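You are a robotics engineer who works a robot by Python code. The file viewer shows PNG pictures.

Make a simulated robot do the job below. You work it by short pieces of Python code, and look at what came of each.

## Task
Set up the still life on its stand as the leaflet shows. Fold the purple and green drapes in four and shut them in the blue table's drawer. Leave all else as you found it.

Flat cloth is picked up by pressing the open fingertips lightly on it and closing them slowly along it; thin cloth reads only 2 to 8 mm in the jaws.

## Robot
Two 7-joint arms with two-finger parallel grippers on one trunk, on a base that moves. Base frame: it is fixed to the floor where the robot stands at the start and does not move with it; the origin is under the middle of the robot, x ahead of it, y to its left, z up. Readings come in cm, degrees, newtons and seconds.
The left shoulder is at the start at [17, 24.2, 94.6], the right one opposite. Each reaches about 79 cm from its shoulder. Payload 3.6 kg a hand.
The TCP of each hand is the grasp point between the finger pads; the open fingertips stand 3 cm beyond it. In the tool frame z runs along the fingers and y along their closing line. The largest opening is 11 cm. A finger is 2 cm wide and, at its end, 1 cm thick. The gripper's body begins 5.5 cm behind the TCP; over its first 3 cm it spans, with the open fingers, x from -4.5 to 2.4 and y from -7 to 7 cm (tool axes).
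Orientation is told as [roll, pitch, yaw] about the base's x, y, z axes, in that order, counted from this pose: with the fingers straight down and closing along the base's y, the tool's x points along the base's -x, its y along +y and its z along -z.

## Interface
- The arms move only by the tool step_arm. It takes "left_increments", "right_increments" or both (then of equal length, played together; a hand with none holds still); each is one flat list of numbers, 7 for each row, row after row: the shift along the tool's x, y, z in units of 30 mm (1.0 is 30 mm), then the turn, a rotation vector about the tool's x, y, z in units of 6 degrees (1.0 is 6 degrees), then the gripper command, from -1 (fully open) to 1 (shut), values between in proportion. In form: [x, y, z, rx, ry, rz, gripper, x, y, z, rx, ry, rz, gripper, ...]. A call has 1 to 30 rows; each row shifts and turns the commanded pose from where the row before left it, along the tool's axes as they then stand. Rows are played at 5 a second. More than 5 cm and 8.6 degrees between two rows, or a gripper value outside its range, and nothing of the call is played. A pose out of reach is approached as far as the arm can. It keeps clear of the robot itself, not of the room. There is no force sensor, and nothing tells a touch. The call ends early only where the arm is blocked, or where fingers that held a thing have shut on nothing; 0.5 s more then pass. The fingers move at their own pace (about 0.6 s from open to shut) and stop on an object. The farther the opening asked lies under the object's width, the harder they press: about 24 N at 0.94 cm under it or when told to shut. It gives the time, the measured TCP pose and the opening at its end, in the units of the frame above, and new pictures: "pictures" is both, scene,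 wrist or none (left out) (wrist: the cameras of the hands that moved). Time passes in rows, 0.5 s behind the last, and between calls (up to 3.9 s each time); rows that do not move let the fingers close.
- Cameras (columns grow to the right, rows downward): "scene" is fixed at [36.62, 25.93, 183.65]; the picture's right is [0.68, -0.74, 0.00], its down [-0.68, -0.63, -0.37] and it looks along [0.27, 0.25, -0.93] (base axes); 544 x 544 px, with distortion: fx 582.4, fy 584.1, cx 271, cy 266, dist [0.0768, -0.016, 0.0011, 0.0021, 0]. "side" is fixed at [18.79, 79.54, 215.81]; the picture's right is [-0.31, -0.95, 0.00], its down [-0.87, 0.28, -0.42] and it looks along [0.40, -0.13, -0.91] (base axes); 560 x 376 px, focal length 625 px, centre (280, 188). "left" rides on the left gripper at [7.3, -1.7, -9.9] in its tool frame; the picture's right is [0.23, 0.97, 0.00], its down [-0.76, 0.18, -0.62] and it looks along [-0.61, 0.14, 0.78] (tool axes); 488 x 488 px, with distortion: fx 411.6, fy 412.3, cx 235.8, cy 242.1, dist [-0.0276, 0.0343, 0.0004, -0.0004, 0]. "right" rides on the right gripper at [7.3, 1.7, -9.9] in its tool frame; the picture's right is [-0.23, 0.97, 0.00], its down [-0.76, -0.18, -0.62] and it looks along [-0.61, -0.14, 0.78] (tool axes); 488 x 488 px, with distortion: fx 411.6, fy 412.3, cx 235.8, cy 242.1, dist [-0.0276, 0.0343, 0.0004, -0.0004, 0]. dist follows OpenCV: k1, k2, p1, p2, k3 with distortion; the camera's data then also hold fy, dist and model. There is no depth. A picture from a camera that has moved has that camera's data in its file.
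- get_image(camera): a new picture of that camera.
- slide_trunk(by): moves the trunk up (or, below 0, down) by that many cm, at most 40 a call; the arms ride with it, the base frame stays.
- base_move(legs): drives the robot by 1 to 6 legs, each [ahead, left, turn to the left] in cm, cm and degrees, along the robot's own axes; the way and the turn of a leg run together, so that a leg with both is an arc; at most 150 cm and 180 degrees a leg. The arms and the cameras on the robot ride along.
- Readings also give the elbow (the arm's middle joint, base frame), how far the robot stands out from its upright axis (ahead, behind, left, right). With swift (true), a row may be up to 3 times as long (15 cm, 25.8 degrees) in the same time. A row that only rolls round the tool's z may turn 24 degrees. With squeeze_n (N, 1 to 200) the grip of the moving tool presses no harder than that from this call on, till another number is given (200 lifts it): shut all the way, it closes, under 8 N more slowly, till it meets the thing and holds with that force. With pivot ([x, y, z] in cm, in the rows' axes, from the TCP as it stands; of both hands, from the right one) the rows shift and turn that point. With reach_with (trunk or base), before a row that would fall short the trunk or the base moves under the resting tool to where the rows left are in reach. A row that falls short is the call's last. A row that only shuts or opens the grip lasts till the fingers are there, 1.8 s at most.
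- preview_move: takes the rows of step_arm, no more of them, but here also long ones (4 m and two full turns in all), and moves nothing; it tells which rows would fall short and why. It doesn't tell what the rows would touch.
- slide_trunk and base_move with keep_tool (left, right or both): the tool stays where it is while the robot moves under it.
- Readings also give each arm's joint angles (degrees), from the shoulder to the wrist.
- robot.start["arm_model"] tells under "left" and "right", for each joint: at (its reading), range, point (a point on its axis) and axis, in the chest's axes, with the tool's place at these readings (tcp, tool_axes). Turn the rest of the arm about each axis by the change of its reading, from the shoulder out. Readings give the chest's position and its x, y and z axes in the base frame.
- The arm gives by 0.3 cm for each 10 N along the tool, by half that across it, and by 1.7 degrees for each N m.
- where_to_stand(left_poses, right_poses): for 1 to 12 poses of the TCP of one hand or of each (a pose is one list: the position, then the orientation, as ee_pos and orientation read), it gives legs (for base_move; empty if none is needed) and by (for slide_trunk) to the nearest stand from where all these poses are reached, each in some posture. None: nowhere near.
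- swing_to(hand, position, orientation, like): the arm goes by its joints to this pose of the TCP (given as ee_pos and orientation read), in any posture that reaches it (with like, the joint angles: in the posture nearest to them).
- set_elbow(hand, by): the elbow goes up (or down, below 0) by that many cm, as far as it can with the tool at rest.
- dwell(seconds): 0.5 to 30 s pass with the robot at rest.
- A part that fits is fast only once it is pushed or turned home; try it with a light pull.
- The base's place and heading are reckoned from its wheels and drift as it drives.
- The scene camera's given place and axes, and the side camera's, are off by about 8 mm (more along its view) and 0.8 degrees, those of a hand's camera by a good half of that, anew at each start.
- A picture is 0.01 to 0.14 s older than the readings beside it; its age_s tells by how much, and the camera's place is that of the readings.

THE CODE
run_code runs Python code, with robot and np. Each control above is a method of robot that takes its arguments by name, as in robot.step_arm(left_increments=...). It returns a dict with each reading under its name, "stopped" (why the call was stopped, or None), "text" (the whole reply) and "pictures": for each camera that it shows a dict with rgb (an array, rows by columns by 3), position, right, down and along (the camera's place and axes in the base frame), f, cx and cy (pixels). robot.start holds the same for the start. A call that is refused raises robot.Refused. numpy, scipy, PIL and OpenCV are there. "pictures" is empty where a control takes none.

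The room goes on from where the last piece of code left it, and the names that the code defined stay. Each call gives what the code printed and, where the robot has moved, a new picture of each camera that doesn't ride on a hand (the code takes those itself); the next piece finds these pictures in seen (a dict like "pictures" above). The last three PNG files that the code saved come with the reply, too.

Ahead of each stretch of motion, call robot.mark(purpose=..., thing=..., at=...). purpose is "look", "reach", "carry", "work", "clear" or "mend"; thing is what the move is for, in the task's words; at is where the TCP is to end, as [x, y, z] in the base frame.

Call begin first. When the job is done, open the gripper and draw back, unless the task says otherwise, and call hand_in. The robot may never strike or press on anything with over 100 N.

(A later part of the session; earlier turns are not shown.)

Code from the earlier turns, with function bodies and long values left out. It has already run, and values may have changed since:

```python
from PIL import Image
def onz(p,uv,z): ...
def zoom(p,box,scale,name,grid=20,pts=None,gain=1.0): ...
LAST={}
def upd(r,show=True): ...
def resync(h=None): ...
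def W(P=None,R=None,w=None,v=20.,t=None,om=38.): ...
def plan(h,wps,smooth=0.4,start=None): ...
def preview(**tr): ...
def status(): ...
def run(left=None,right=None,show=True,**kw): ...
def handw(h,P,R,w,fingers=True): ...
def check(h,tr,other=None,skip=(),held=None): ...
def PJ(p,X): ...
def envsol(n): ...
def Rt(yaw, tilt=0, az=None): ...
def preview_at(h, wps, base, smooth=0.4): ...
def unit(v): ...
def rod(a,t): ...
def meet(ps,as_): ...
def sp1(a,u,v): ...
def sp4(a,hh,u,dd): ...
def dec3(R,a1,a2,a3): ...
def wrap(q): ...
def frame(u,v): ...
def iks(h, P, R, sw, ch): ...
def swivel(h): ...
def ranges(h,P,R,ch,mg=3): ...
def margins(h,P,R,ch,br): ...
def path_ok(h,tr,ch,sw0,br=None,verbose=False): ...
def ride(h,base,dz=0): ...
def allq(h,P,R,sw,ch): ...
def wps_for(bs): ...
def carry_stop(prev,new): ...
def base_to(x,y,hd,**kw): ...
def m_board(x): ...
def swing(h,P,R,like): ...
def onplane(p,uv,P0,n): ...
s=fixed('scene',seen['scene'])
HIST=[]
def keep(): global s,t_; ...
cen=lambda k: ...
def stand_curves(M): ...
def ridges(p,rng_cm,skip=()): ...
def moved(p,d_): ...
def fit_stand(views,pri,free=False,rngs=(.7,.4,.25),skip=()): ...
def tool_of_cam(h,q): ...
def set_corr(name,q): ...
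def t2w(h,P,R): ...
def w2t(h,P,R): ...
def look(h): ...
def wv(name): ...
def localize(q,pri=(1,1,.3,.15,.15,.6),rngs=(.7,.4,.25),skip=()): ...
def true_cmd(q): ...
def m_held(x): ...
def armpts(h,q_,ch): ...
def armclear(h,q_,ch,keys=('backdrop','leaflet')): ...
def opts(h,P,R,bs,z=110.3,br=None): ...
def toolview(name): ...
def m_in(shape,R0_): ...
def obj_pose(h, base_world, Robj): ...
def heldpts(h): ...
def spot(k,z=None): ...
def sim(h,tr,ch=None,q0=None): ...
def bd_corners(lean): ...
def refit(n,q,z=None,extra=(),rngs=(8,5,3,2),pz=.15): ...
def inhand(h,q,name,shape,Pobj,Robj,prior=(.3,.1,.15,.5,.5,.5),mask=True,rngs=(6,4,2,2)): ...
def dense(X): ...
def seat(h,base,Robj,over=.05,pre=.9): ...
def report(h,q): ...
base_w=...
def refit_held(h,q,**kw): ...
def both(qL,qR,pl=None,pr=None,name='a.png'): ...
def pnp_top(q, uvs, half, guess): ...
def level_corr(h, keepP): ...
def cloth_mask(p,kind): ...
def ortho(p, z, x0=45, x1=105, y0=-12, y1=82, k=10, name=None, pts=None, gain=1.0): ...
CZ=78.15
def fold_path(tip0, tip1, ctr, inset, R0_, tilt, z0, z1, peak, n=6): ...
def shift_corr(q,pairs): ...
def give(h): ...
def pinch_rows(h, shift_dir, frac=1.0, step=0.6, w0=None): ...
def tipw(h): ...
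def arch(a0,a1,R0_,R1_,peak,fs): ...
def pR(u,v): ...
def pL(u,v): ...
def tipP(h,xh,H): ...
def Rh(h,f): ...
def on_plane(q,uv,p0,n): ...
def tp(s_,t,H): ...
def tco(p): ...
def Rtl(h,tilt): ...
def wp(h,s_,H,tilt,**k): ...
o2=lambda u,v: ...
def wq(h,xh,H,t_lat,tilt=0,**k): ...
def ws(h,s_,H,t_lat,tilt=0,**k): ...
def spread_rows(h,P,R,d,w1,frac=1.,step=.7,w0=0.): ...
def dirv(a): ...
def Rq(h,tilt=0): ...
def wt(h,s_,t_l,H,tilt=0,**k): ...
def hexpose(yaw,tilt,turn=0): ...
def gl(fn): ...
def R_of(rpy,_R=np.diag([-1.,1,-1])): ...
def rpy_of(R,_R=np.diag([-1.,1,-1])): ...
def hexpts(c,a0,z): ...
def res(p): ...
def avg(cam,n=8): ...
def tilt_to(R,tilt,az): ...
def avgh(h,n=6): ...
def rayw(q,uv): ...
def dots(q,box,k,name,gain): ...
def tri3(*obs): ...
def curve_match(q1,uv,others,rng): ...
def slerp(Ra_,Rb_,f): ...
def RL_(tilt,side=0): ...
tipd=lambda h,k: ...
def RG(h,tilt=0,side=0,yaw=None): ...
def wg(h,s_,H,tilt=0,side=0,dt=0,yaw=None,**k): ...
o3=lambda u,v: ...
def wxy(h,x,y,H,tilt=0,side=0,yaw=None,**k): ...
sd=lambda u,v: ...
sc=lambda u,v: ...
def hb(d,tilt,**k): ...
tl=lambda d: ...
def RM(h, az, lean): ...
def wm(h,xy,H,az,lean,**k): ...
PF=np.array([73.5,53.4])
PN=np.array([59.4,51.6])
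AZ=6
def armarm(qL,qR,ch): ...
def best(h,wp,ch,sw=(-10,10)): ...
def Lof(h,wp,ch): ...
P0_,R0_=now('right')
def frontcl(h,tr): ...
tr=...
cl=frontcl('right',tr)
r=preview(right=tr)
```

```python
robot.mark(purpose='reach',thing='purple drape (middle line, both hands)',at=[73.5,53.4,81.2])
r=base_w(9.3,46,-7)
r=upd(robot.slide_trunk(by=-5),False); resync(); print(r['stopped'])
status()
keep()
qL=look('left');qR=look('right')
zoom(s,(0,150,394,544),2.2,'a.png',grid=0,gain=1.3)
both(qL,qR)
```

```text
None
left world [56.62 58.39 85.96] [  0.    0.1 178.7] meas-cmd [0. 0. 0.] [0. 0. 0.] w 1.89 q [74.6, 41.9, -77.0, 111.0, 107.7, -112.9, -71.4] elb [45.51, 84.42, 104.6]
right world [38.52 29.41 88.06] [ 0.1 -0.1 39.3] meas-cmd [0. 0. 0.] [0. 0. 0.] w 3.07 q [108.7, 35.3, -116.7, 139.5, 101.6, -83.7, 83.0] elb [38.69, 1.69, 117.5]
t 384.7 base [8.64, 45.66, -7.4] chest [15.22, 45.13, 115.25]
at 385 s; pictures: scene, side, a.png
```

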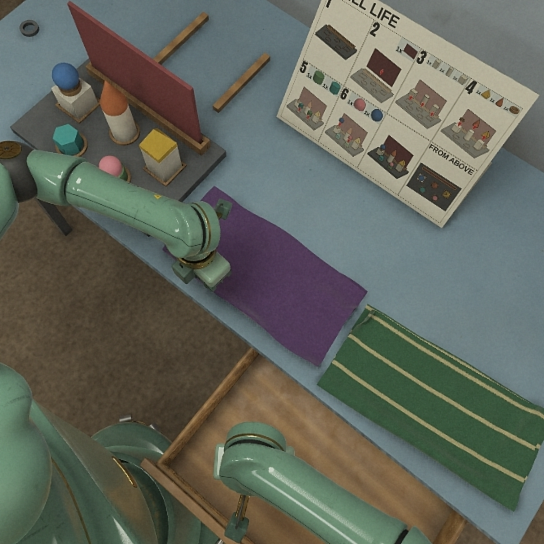

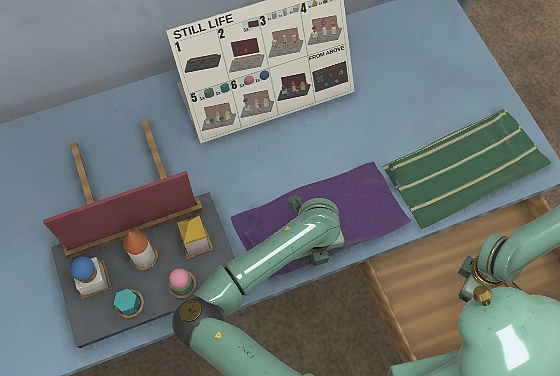

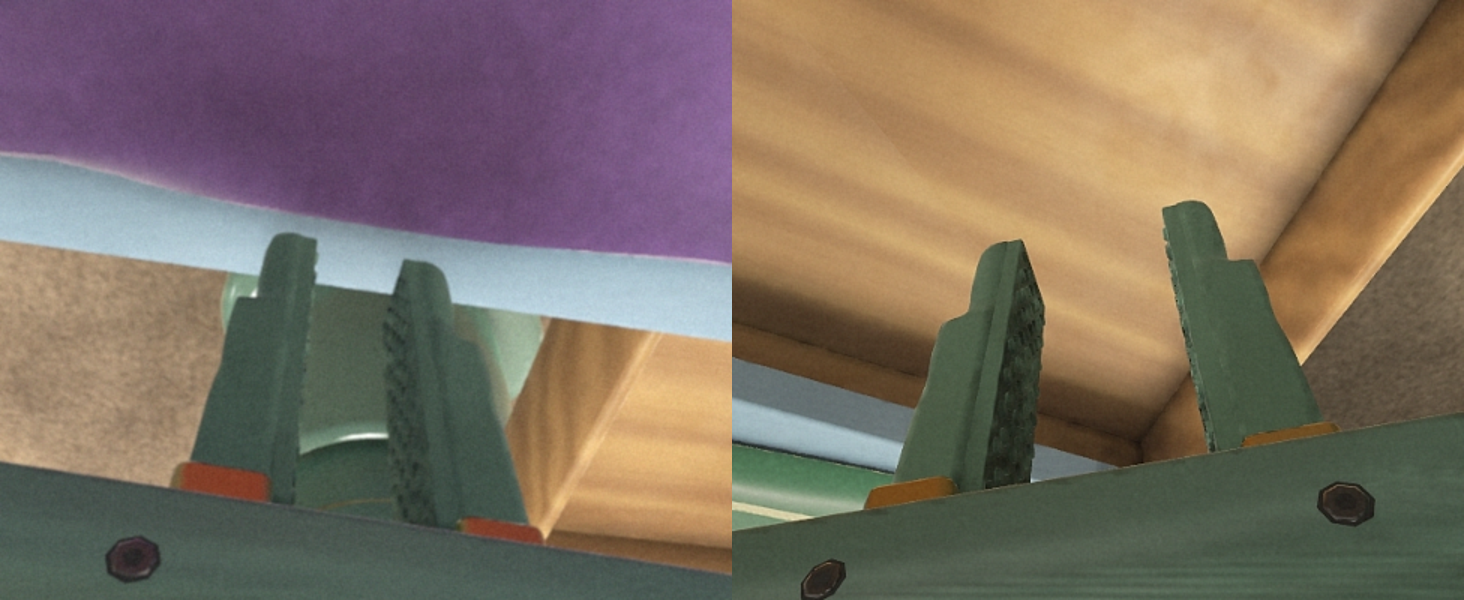

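```python
for u_ in [(1141,440),(1262,262),(1435,2),(735,357),(915,400)]:
    print(u_,[tco(onz(qR,np.array(pR(*u_)),z)).round(1) for z in (65.0,65.4,65.8)])
for u_ in [(1300,362),(1462,160)]:
    print('wall top outer',u_,[tco(onz(qR,np.array(pR(*u_)),z)).round(1) for z in (73.7,)])
for u_ in [(2,242),(230,272),(730,340)]:
    print('table edge',u_,tco(onz(qL,np.array(pL(*u_)),77.8)).round(1))
for u_ in [(2,154),(130,177),(260,207),(500,244),(730,262)]:
    print('purple near',u_,onz(qL,np.array(pL(*u_)),78.2).round(1))
for u_ in [(552,320),(505,432)]: print('L wall floor',tco(onz(qL,np.array(pL(*u_)),65.4)).round(1))
LF,LN=4,9
trL=plan('left',[W(np.array([64,56,87.5]),RM('left',AZ,2),2.6,v=18),wm('left',PF,3.0,AZ,LF,w=3.2,v=14)],smooth=0.4)
trR=plan('right',[W(np.array([48,40,88.5]),R_of([0,0,22]),3.2,v=18),W(np.array([55,49,87.]),RM('right',AZ,LN),3.2,v=15),wm('right',PN,3.0,AZ,LN,w=3.2,v=10)],smooth=0.4)
check('left',trL,trR);check('right',trR,trL)
r=preview(left=trL,right=trR)
```

```text
(1141, 440) [array([  6.4,  -8.1, -13.2]), array([  6. ,  -8.3, -12.8]), array([  5.7,  -8.5, -12.4])]
(1262, 262) [array([-10.2,  -7.7, -13.2]), array([-10.3,  -7.9, -12.8]), array([-10.5,  -8.1, -12.4])]
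(1435, 2) [array([-25. ,  -7.6, -13.2]), array([-24.9,  -7.8, -12.8]), array([-24.9,  -8. , -12.4])]
(735, 357) [array([  9.2, -37. , -13.2]), array([  8.8, -36.8, -12.8]), array([  8.4, -36.7, -12.4])]
(915, 400) [array([  8.6, -24.8, -13.2]), array([  8.2, -24.8, -12.8]), array([  7.8, -24.8, -12.4])]
wall top outer (1300, 362) [array([-9.5, -7.4, -4.5])]
wall top outer (1462, 160) [array([-20.6,  -7.3,  -4.5])]
table edge (2, 242) [ 0.2 16.6 -0.4]
table edge (230, 272) [ 0.2  9.4 -0.4]
table edge (730, 340) [-0.  -8.2 -0.4]
purple near (2, 154) [55.9 68.3 78.2]
purple near (130, 177) [56.  64.8 78.2]
purple near (260, 207) [55.9 61.  78.2]
purple near (500, 244) [56.3 53.6 78.2]
purple near (730, 262) [57.2 46.3 78.2]
L wall floor [ -7.9  -7.7 -12.8]
L wall floor [-17.3  -7.7 -12.8]
left 8 rows; least clearance: [(3.2, 'table', 7), (11.6, 'other hand', 7), (14.3, 'stand', 0), (15.9, 'pyr', 0), (16.2, 'box', 0), (18.9, 'backdrop', 6)]
right 13 rows; least clearance: [(3.1, 'table', 12), (5.2, 'other hand', 12), (18.5, 'stand', 12), (21.0, 'pyr', 12), (21.1, 'box', 12)]
13 rows: every row is in reach
at 385 s; pictures: scene, side
```

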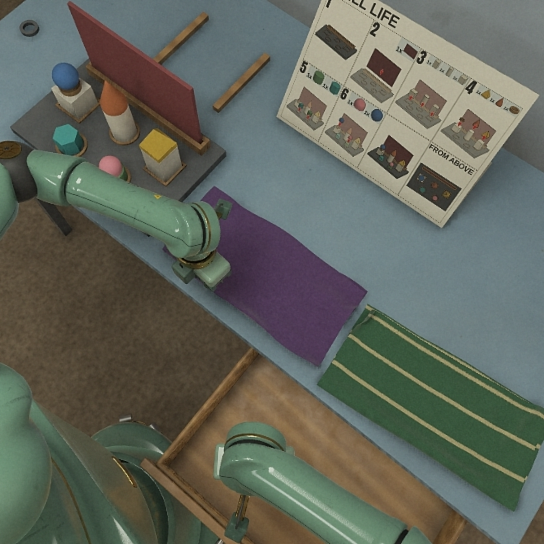

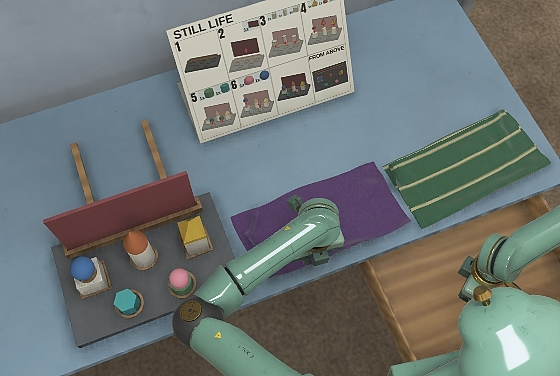

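```python
PN=np.array([59.0,51.6])
trR=plan('right',[W(np.array([48,40,88.5]),R_of([0,0,22]),3.2,v=18),W(np.array([55,49,87.]),RM('right',AZ,LN),3.2,v=15),wm('right',PN,3.0,AZ,LN,w=3.2,v=10)],smooth=0.4)
ok=run(left=trL,right=trR)
qL=look('left');qR=look('right')
def padpts(xy,az,w):
    d=np.array([np.cos(np.radians(az)),np.sin(np.radians(az))]); n=np.array([-d[1],d[0]])
    return np.array([np.r_[xy+a*d+b*n*w/2,78.25] for a in(-1,1) for b in(-1,1)])
both(qL,qR,PJ(qL,padpts(PF,AZ,3.2)),PJ(qR,padpts(PN,AZ,3.2)))
keep(); zoom(s,(100,120,420,440),2.8,'b.png',grid=0,gain=1.3)
```

```text
left world [73.29 53.38 84.08] [  -0.2    4.1 -174.2] meas-cmd [-0.01  0.   -0.13] [ 0.2 -0.1 -0.2] w 3.03 q [78.8, 16.6, -71.7, 59.7, 96.2, -105.3, -94.6] elb [49.81, 71.31, 104.5]
right world [58.61 51.6  84.22] [-0.1 -8.9  6.1] meas-cmd [ 0.08  0.05 -0.05] [-0.2  0.1  0.1] w 3.07 q [98.8, -10.4, -111.1, 71.5, 108.8, -79.1, 94.3] elb [45.08, 25.28, 113.01]
t 387.8 base [8.65, 45.66, -7.4] chest [15.34, 45.13, 115.25]
at 388 s; pictures: scene, side, a.png, b.png
```

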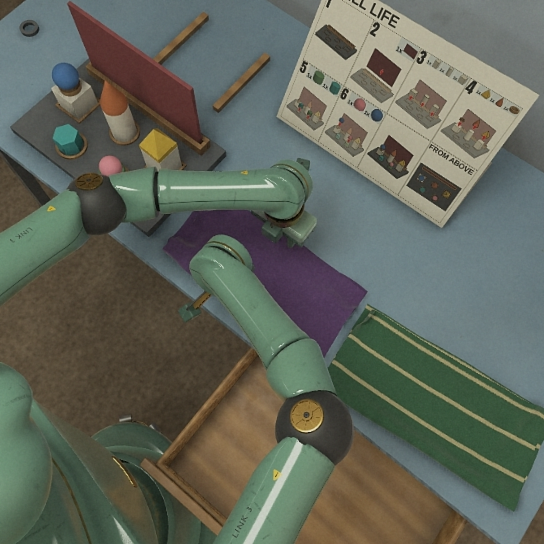

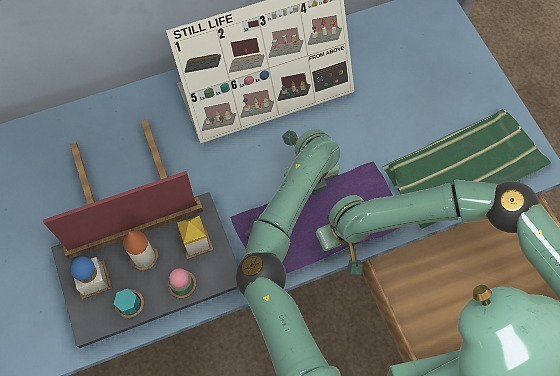

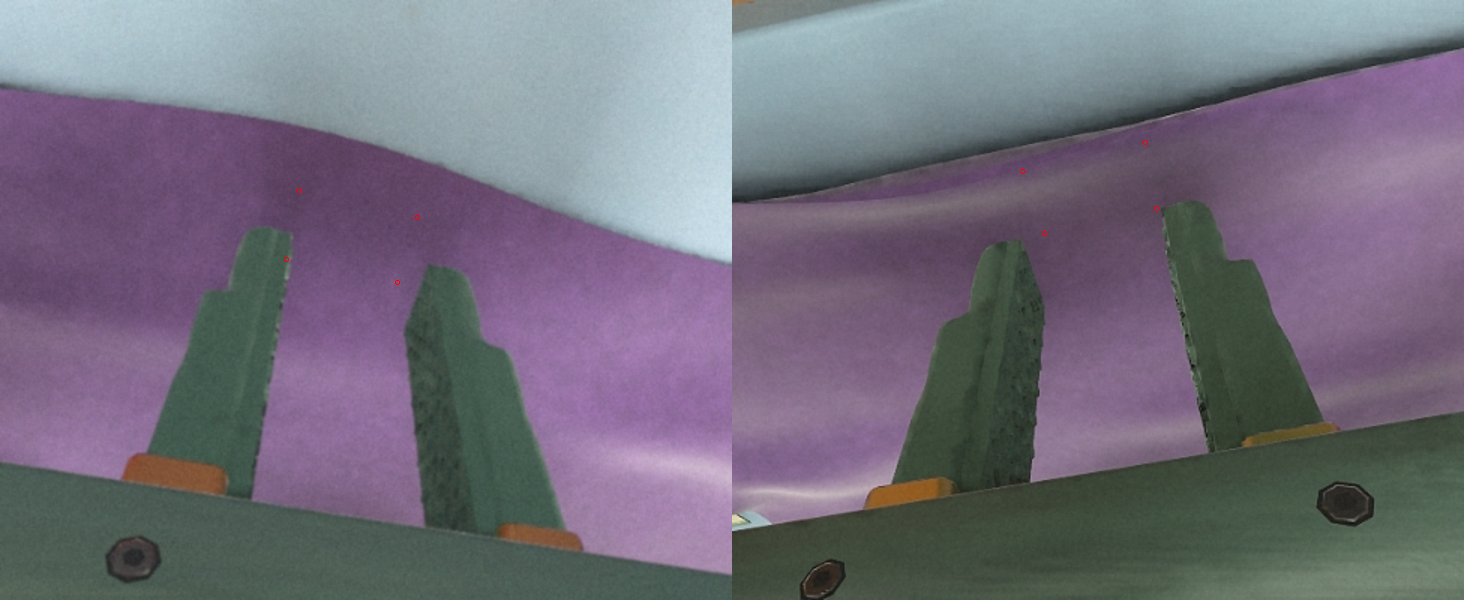

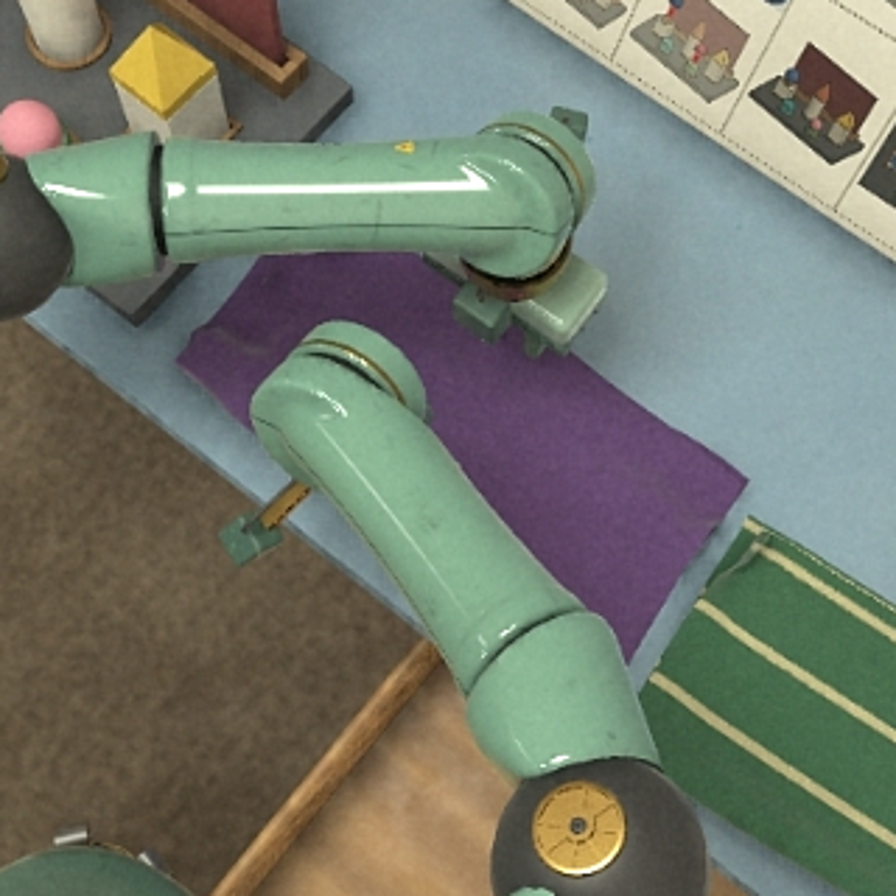

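```python
ims=[look('left') for _ in range(6)]; qa=dict(ims[0]); qa['rgb']=np.mean([i['rgb'] for i in ims],0).round().astype(np.uint8)
o=ortho(qa,78.3,64,80,42,65,40,'a.png',gain=1.5,pts=padpts(PF,AZ,3.2))
ims=[look('right') for _ in range(6)]; qb=dict(ims[0]); qb['rgb']=np.mean([i['rgb'] for i in ims],0).round().astype(np.uint8)
o=ortho(qb,78.3,52,68,40,63,40,'b.png',gain=1.3,pts=padpts(PN,AZ,3.2))
print([(round(h_[0]),) for h_ in HIST])
```

```text
[(55,), (62,), (65,), (70,), (81,), (213,), (221,), (225,), (234,), (234,), (236,), (240,), (243,), (246,), (249,), (249,), (254,), (257,), (259,), (261,), (264,), (266,), (278,), (284,), (287,), (302,), (313,), (313,), (313,), (323,), (323,), (329,), (329,), (331,), (336,), (336,), (341,), (341,), (346,), (350,), (352,), (356,), (357,), (360,), (363,), (365,), (365,), (373,), (376,), (385,), (388,)]
at 388 s; pictures: a.png, b.png
```

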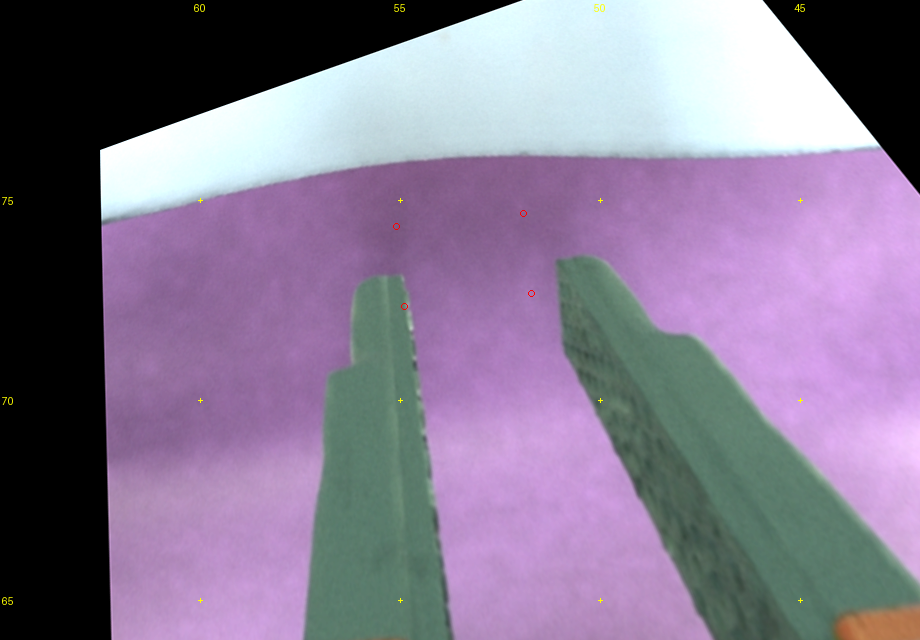

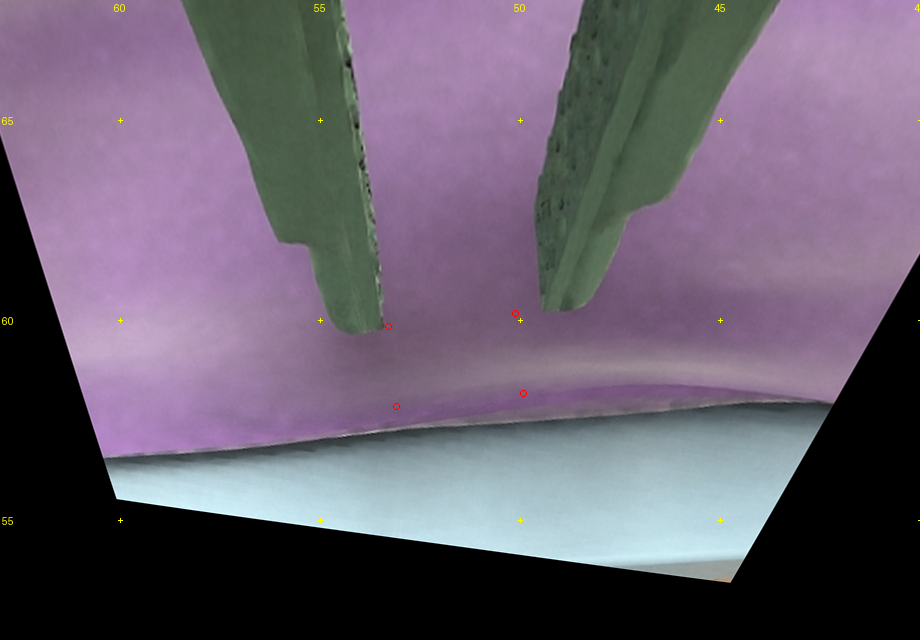

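```python
sel=[i for i,h_ in enumerate(HIST) if round(h_[0]) in (221,246,259,264,266,278)]
print([(i,round(HIST[i][0])) for i in sel])
ims=[np.array(ortho(HIST[i][1],CZ,50,96,28,78,9,None,gain=1.3)) for i in sel[:6]]
Image.fromarray(np.vstack([np.hstack(ims[:3]),np.hstack(ims[3:6])])).save('a.png')
```

```text
[(6, 221), (13, 246), (18, 259), (20, 264), (21, 266), (22, 278)]
at 388 s; pictures: a.png
```

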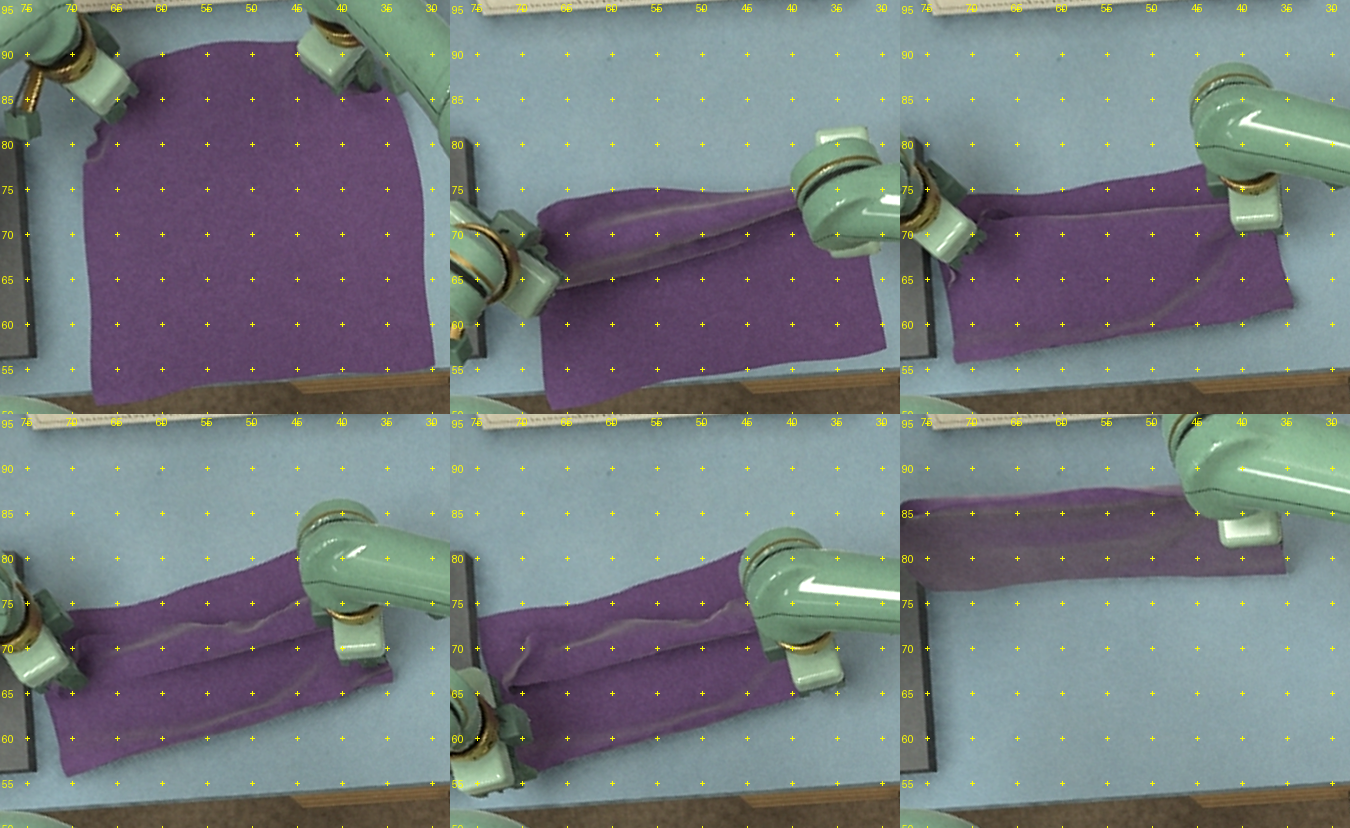

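```python
PF=np.array([73.1,53.35])
gL0,_=give('left'); gR0,_=give('right'); print(gL0.round(2),gR0.round(2))
robot.mark(purpose='reach',thing='purple drape (middle line, both hands)',at=[73.0,53.4,81.0])
HL,HR=-0.1,-0.2
ok=run(left=plan('left',[wm('left',PF,0.6,AZ,LF,w=3.4,t=0.4),wm('left',PF,HL,AZ,LF,w=3.4,t=0.4)],smooth=0.2),right=plan('right',[wm('right',PN,0.6,AZ,LN,w=3.4,t=0.4),wm('right',PN,HR,AZ,LN,w=3.4,t=0.4)],smooth=0.2))
gL,qL=give('left'); gR,qR=give('right'); print('press',(gL-gL0).round(2),(gR-gR0).round(2))
both(qL,qR)
```

```text
[ 0.04  0.05 -0.15] [ 0.01  0.07 -0.01]
left world [72.91 53.3  81.24] [  -0.     4.1 -174.2] meas-cmd [ 0.01 -0.03  0.13] [ 0.  -0.1 -0.2] w 3.33 q [76.1, 15.8, -71.9, 57.7, 92.6, -101.1, -97.3] elb [49.3, 70.9, 103.11]
right world [58.59 51.6  81.12] [-0.1 -8.9  6.1] meas-cmd [0.05 0.05 0.05] [-0.2  0.1  0.1] w 3.37 q [94.7, -11.5, -112.7, 68.2, 105.4, -76.7, 92.7] elb [44.81, 25.81, 110.9]
t 389.1 base [8.65, 45.66, -7.4] chest [15.26, 45.15, 115.27]
press [ 0.05 -0.01  0.23] [-0.02  0.02  0.08]
at 389 s; pictures: scene, side, a.png
```

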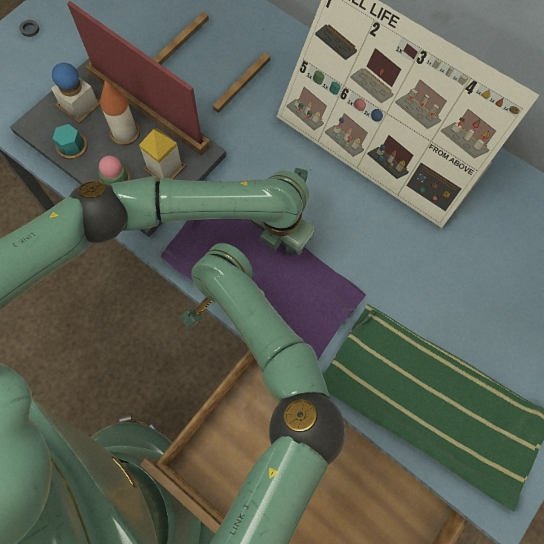

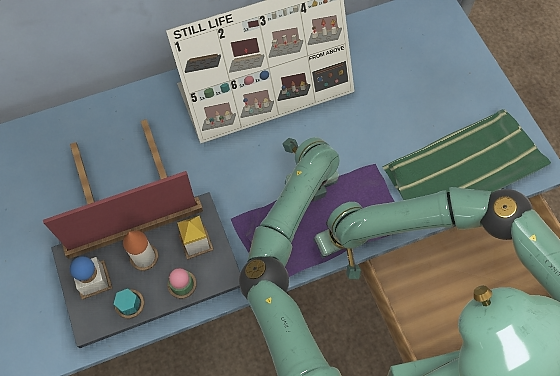

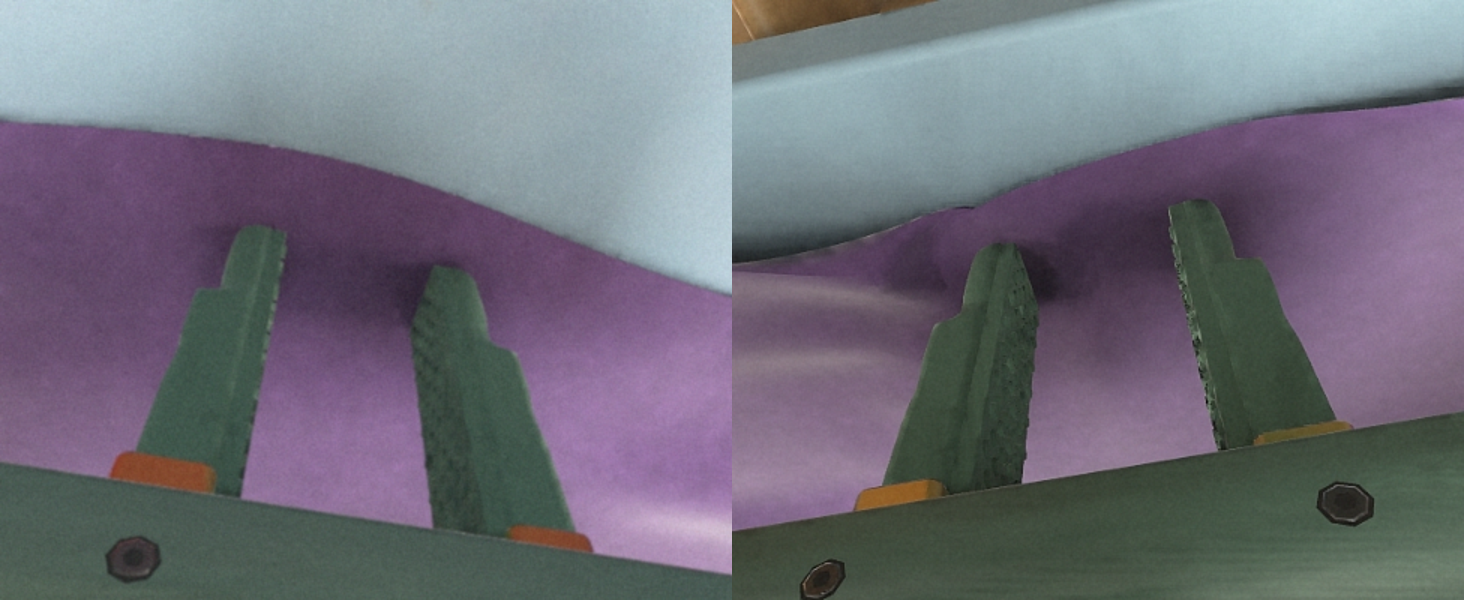

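```python
s0=s; keep()
Image.fromarray(np.vstack([np.array(ortho(x,CZ,50,82,26,78,16,None,gain=1.3)) for x in (s0,s)])).save('a.png')
```

```text
at 389 s; pictures: a.png
```

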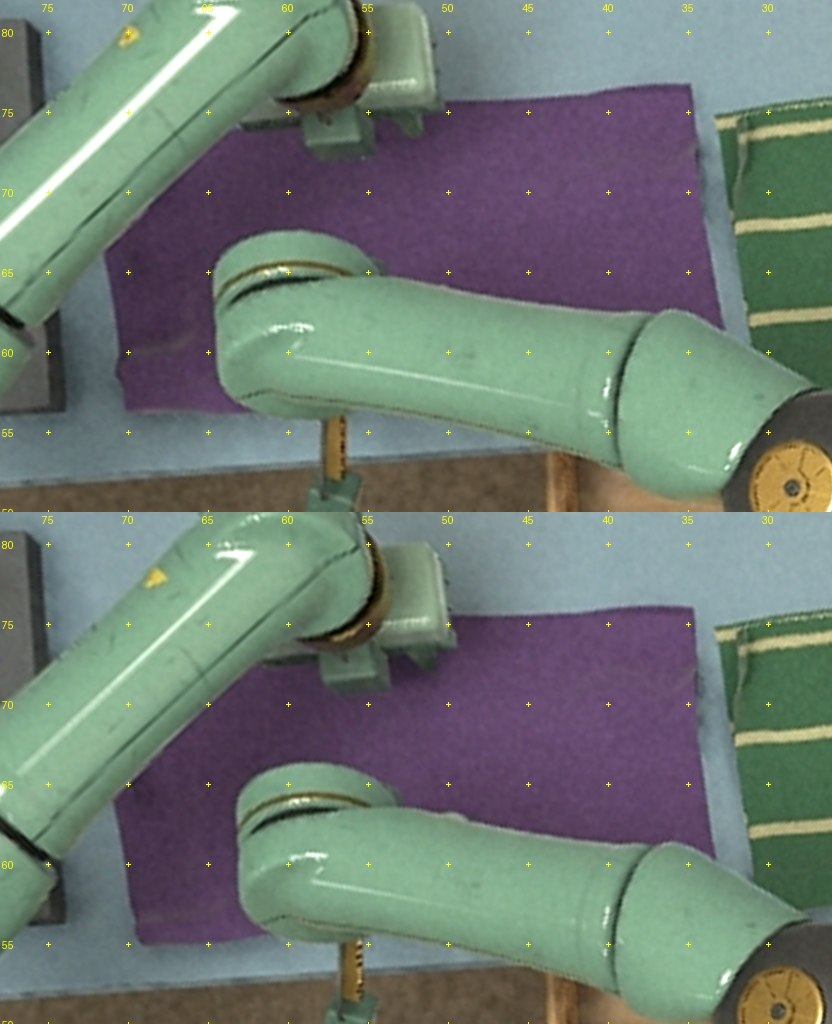

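```python
robot.mark(purpose='work',thing='purple drape (pinch the middle line for the second fold)',at=[73.0,53.4,81.2])
HR=-0.35
def closing(h,xy,H,az,lean,w0=3.4,ease=0.2):
    tr=[]
    for w,dh in [(w0,0)]+[(x,0) for x in np.arange(w0-0.5,1.0,-0.5)]+[(0.7,ease*0.4),(0.0,ease*0.8),(0.0,ease),(0.0,ease)]:
        k=wm(h,xy,H+dh,az,lean); P,R=w2t(h,k['P'],k['R']); tr.append((P,R,float(w)))
    return tr
ok=run(left=closing('left',PF,HL,AZ,LF),right=closing('right',PN,HR,AZ,LN))
gL,qL=give('left'); gR,qR=give('right'); print('press',(gL-gL0).round(2),(gR-gR0).round(2))
both(qL,qR)
s0=s; keep(); ortho(s,CZ,50,82,26,78,16,'b.png',gain=1.3);
```

```text
left world [72.9  53.31 81.25] [   0.     3.9 -174.1] meas-cmd [ 0.   -0.02 -0.06] [-0.   0.1 -0.1] w 0.07 q [76.1, 15.8, -71.8, 57.7, 92.9, -101.3, -97.2] elb [49.3, 70.9, 103.11]
right world [58.62 51.56 81.2 ] [ 0.2 -9.3  5.7] meas-cmd [0.08 0.01 0.08] [ 0.2 -0.2 -0.2] w 0.18 q [94.9, -11.1, -112.6, 69.0, 104.8, -76.3, 93.5] elb [44.81, 25.6, 110.91]
t 401.7 base [8.65, 45.66, -7.4] chest [15.3, 45.16, 115.25]
press [ 0.04 -0.    0.05] [ 0.02 -0.02  0.1 ]
at 402 s; pictures: scene, side, a.png, b.png
```

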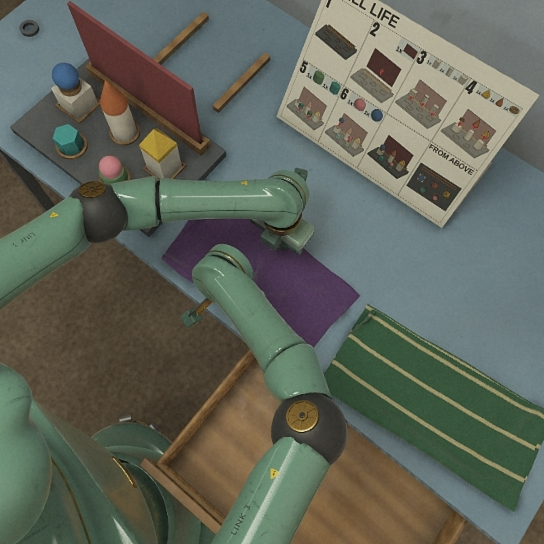

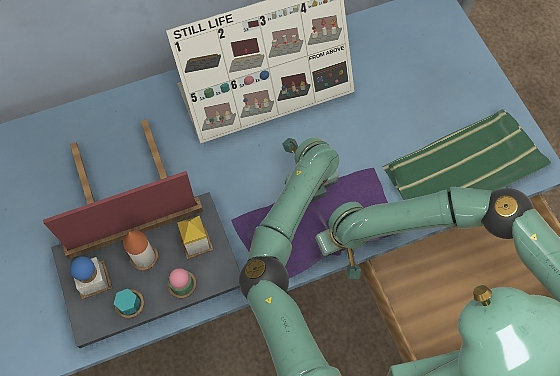

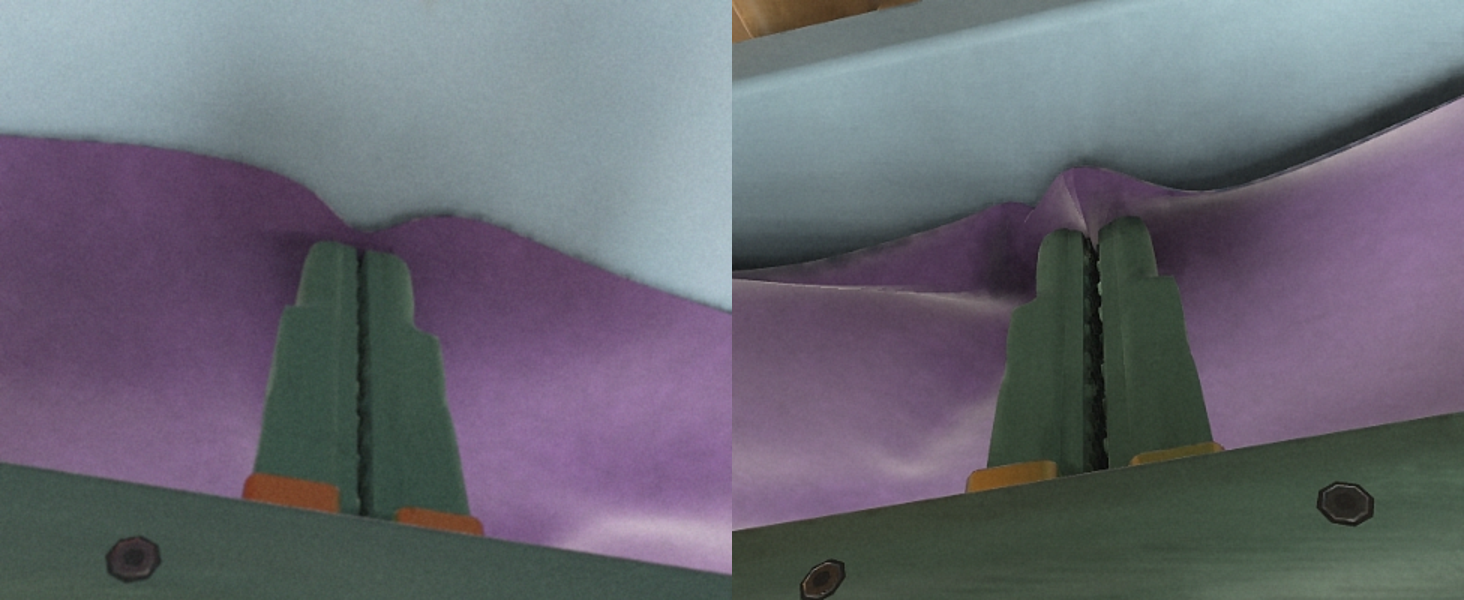

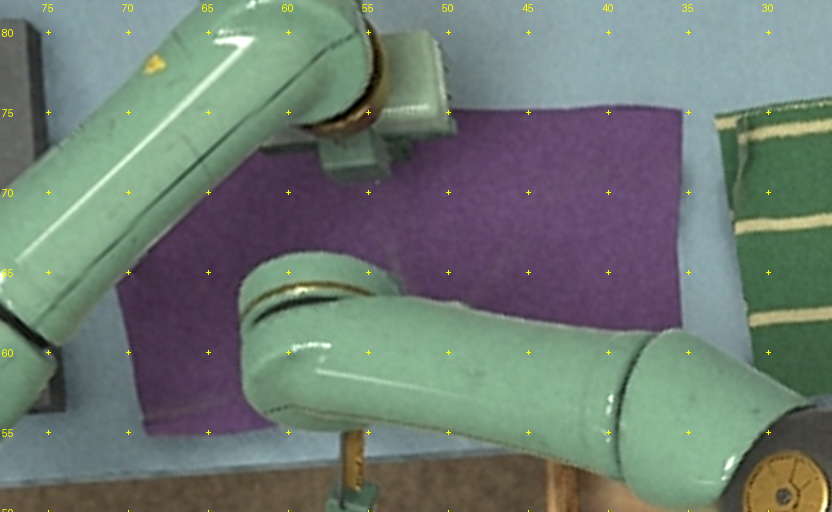

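```python
ims=[look('left') for _ in range(6)]; qa=dict(ims[0]); qa['rgb']=np.mean([i['rgb'] for i in ims],0).round().astype(np.uint8)
zoom(qa,(150,90,340,260),5.5,'a.png',grid=0,gain=2.0)
ims=[look('right') for _ in range(6)]; qb=dict(ims[0]); qb['rgb']=np.mean([i['rgb'] for i in ims],0).round().astype(np.uint8)
zoom(qb,(140,80,330,250),5.5,'b.png',grid=0,gain=1.8)
tA=avg('side'); zoom(tA,(220,140,420,290),5,'c.png',grid=0,gain=1.5)
print(LAST['left_width'],LAST['right_width'])
```

```text
0.07 0.18
at 402 s; pictures: a.png, b.png, c.png
```

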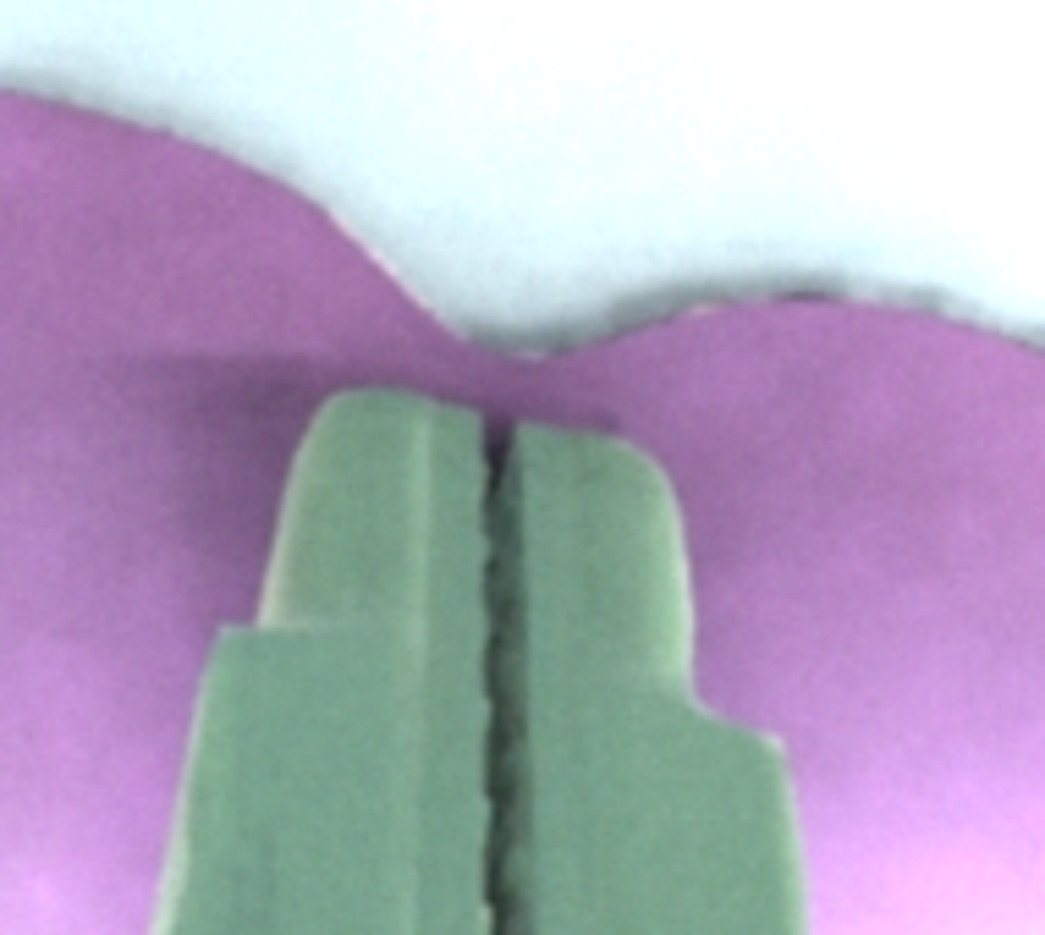

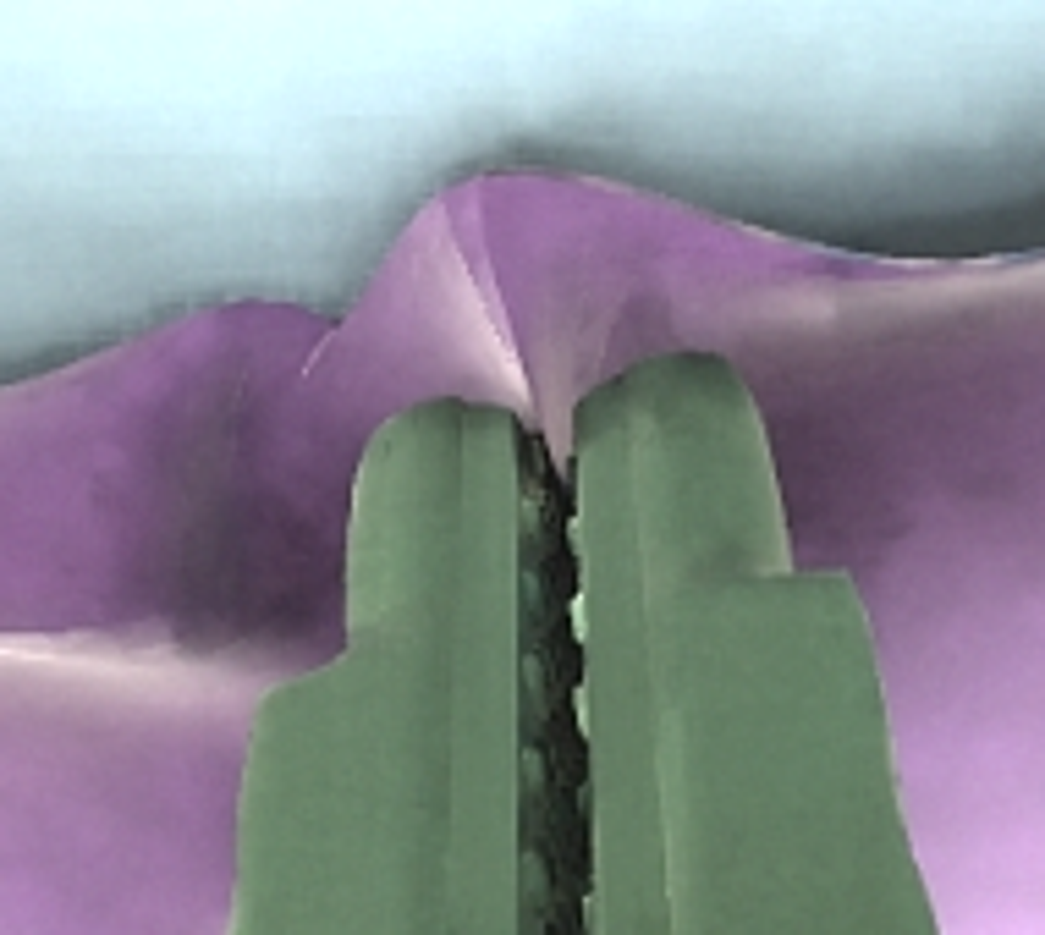

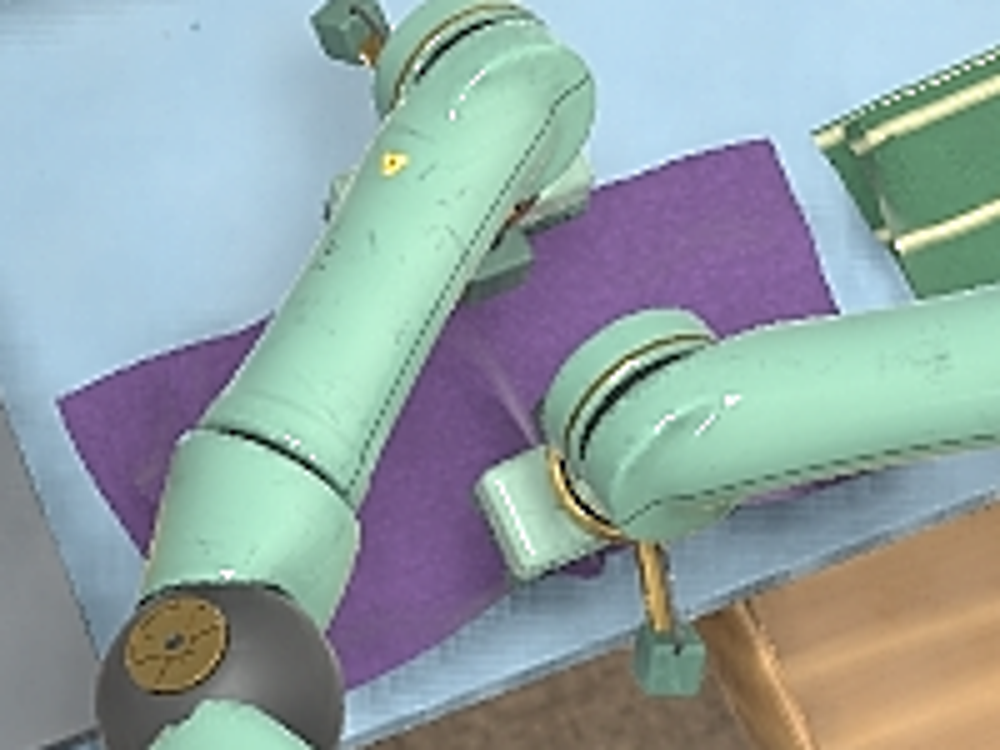

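```python
robot.mark(purpose='work',thing='purple drape (lift by the middle line)',at=[73.0,53.4,84.2])
ok=run(left=plan('left',[wm('left',PF,2.8,AZ,LF,t=0.8)],smooth=0.2),right=plan('right',[wm('right',PN,2.7,AZ,LN,t=0.8)],smooth=0.2))
qL=look('left');qR=look('right'); both(qL,qR)
tA=avg('side'); zoom(tA,(220,140,420,290),5,'c.png',grid=0,gain=1.5);
```

```text
left world [73.03 53.31 83.83] [   0.     3.9 -174.1] meas-cmd [ 0.13 -0.02 -0.18] [-0.   0.1 -0.1] w 0.07 q [78.2, 16.8, -71.2, 60.4, 95.9, -105.3, -94.2] elb [49.7, 71.41, 104.19]
right world [58.66 51.53 83.84] [ 0.1 -9.2  5.7] meas-cmd [ 0.12 -0.02 -0.13] [ 0.1 -0.1 -0.3] w 0.18 q [98.1, -10.2, -110.9, 71.5, 107.6, -78.9, 94.8] elb [45.09, 25.11, 112.69]
t 403.2 base [8.65, 45.66, -7.4] chest [15.36, 45.15, 115.25]
at 403 s; pictures: scene, side, a.png, c.png
```

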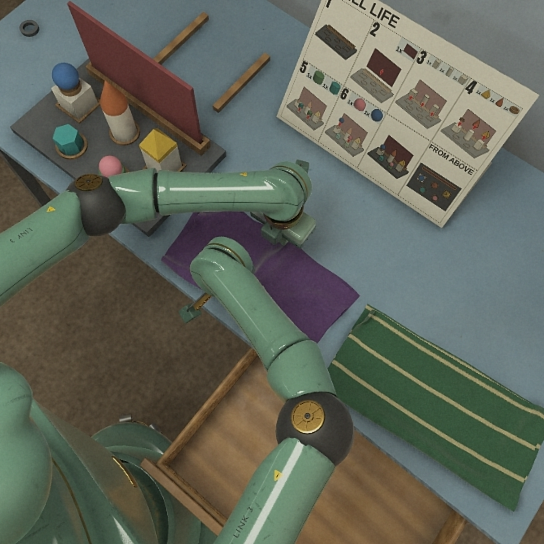

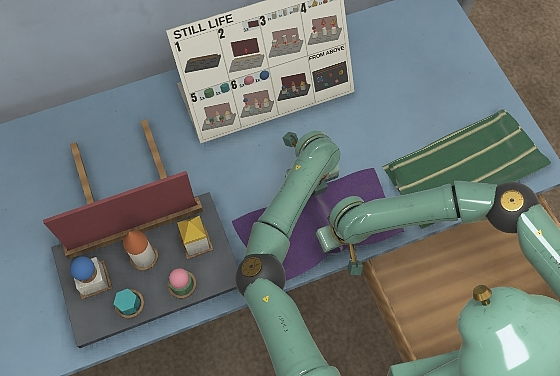

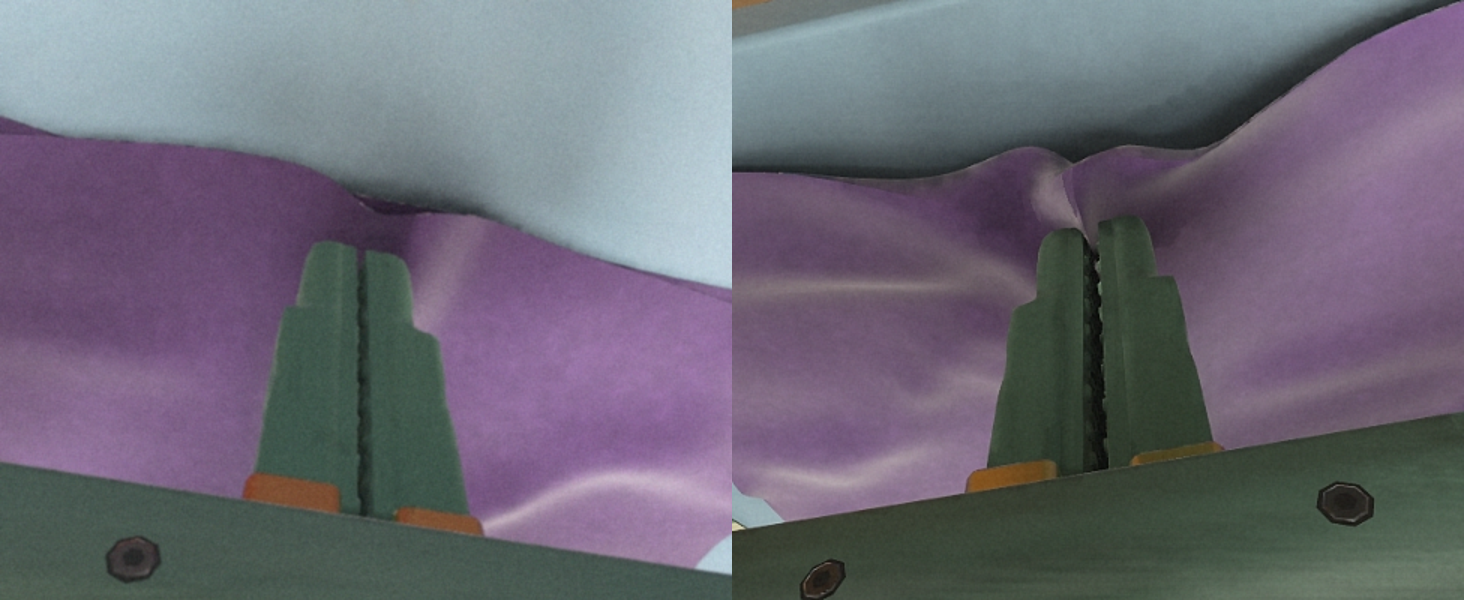

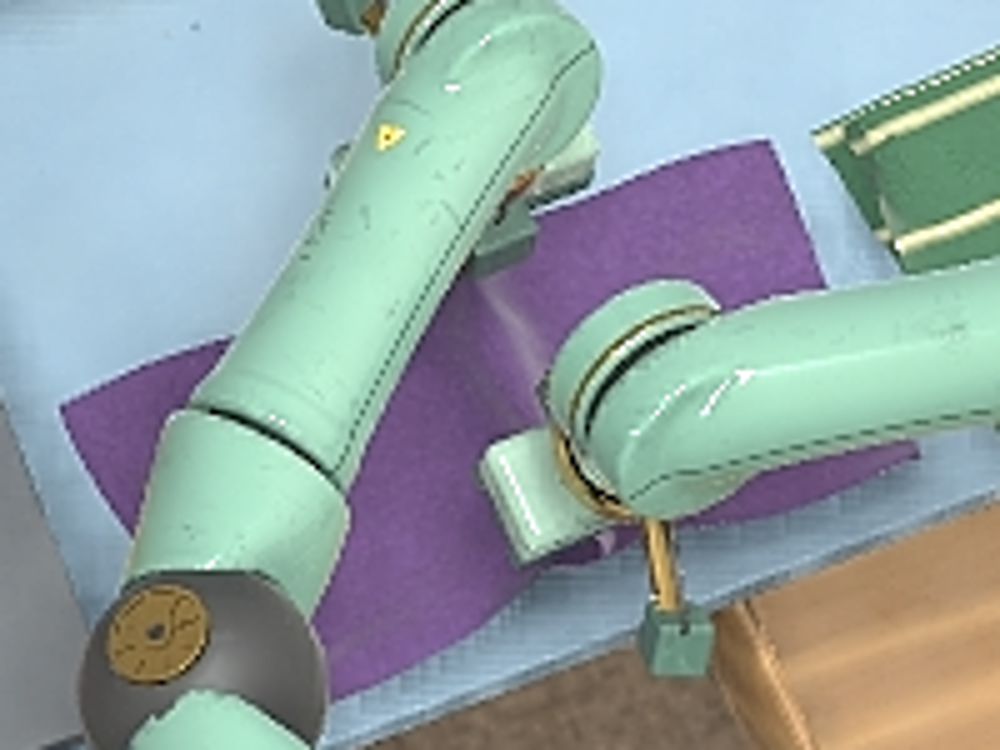

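```python
ims=[look('left') for _ in range(6)]; qa2=dict(ims[0]); qa2['rgb']=np.mean([i['rgb'] for i in ims],0).round().astype(np.uint8)
zoom(qa2,(150,90,370,260),5,'a.png',grid=0,gain=2.0)
Image.fromarray(np.vstack([np.array(ortho(x,78.3,66,80,42,65,40,None,gain=1.6)) for x in (qa,qa2)])).save('b.png')
sA=avg('scene'); zoom(sA,(150,170,380,370),4.5,'c.png',grid=0,gain=1.8);
```

```text
at 403 s; pictures: a.png, b.png, c.png
```

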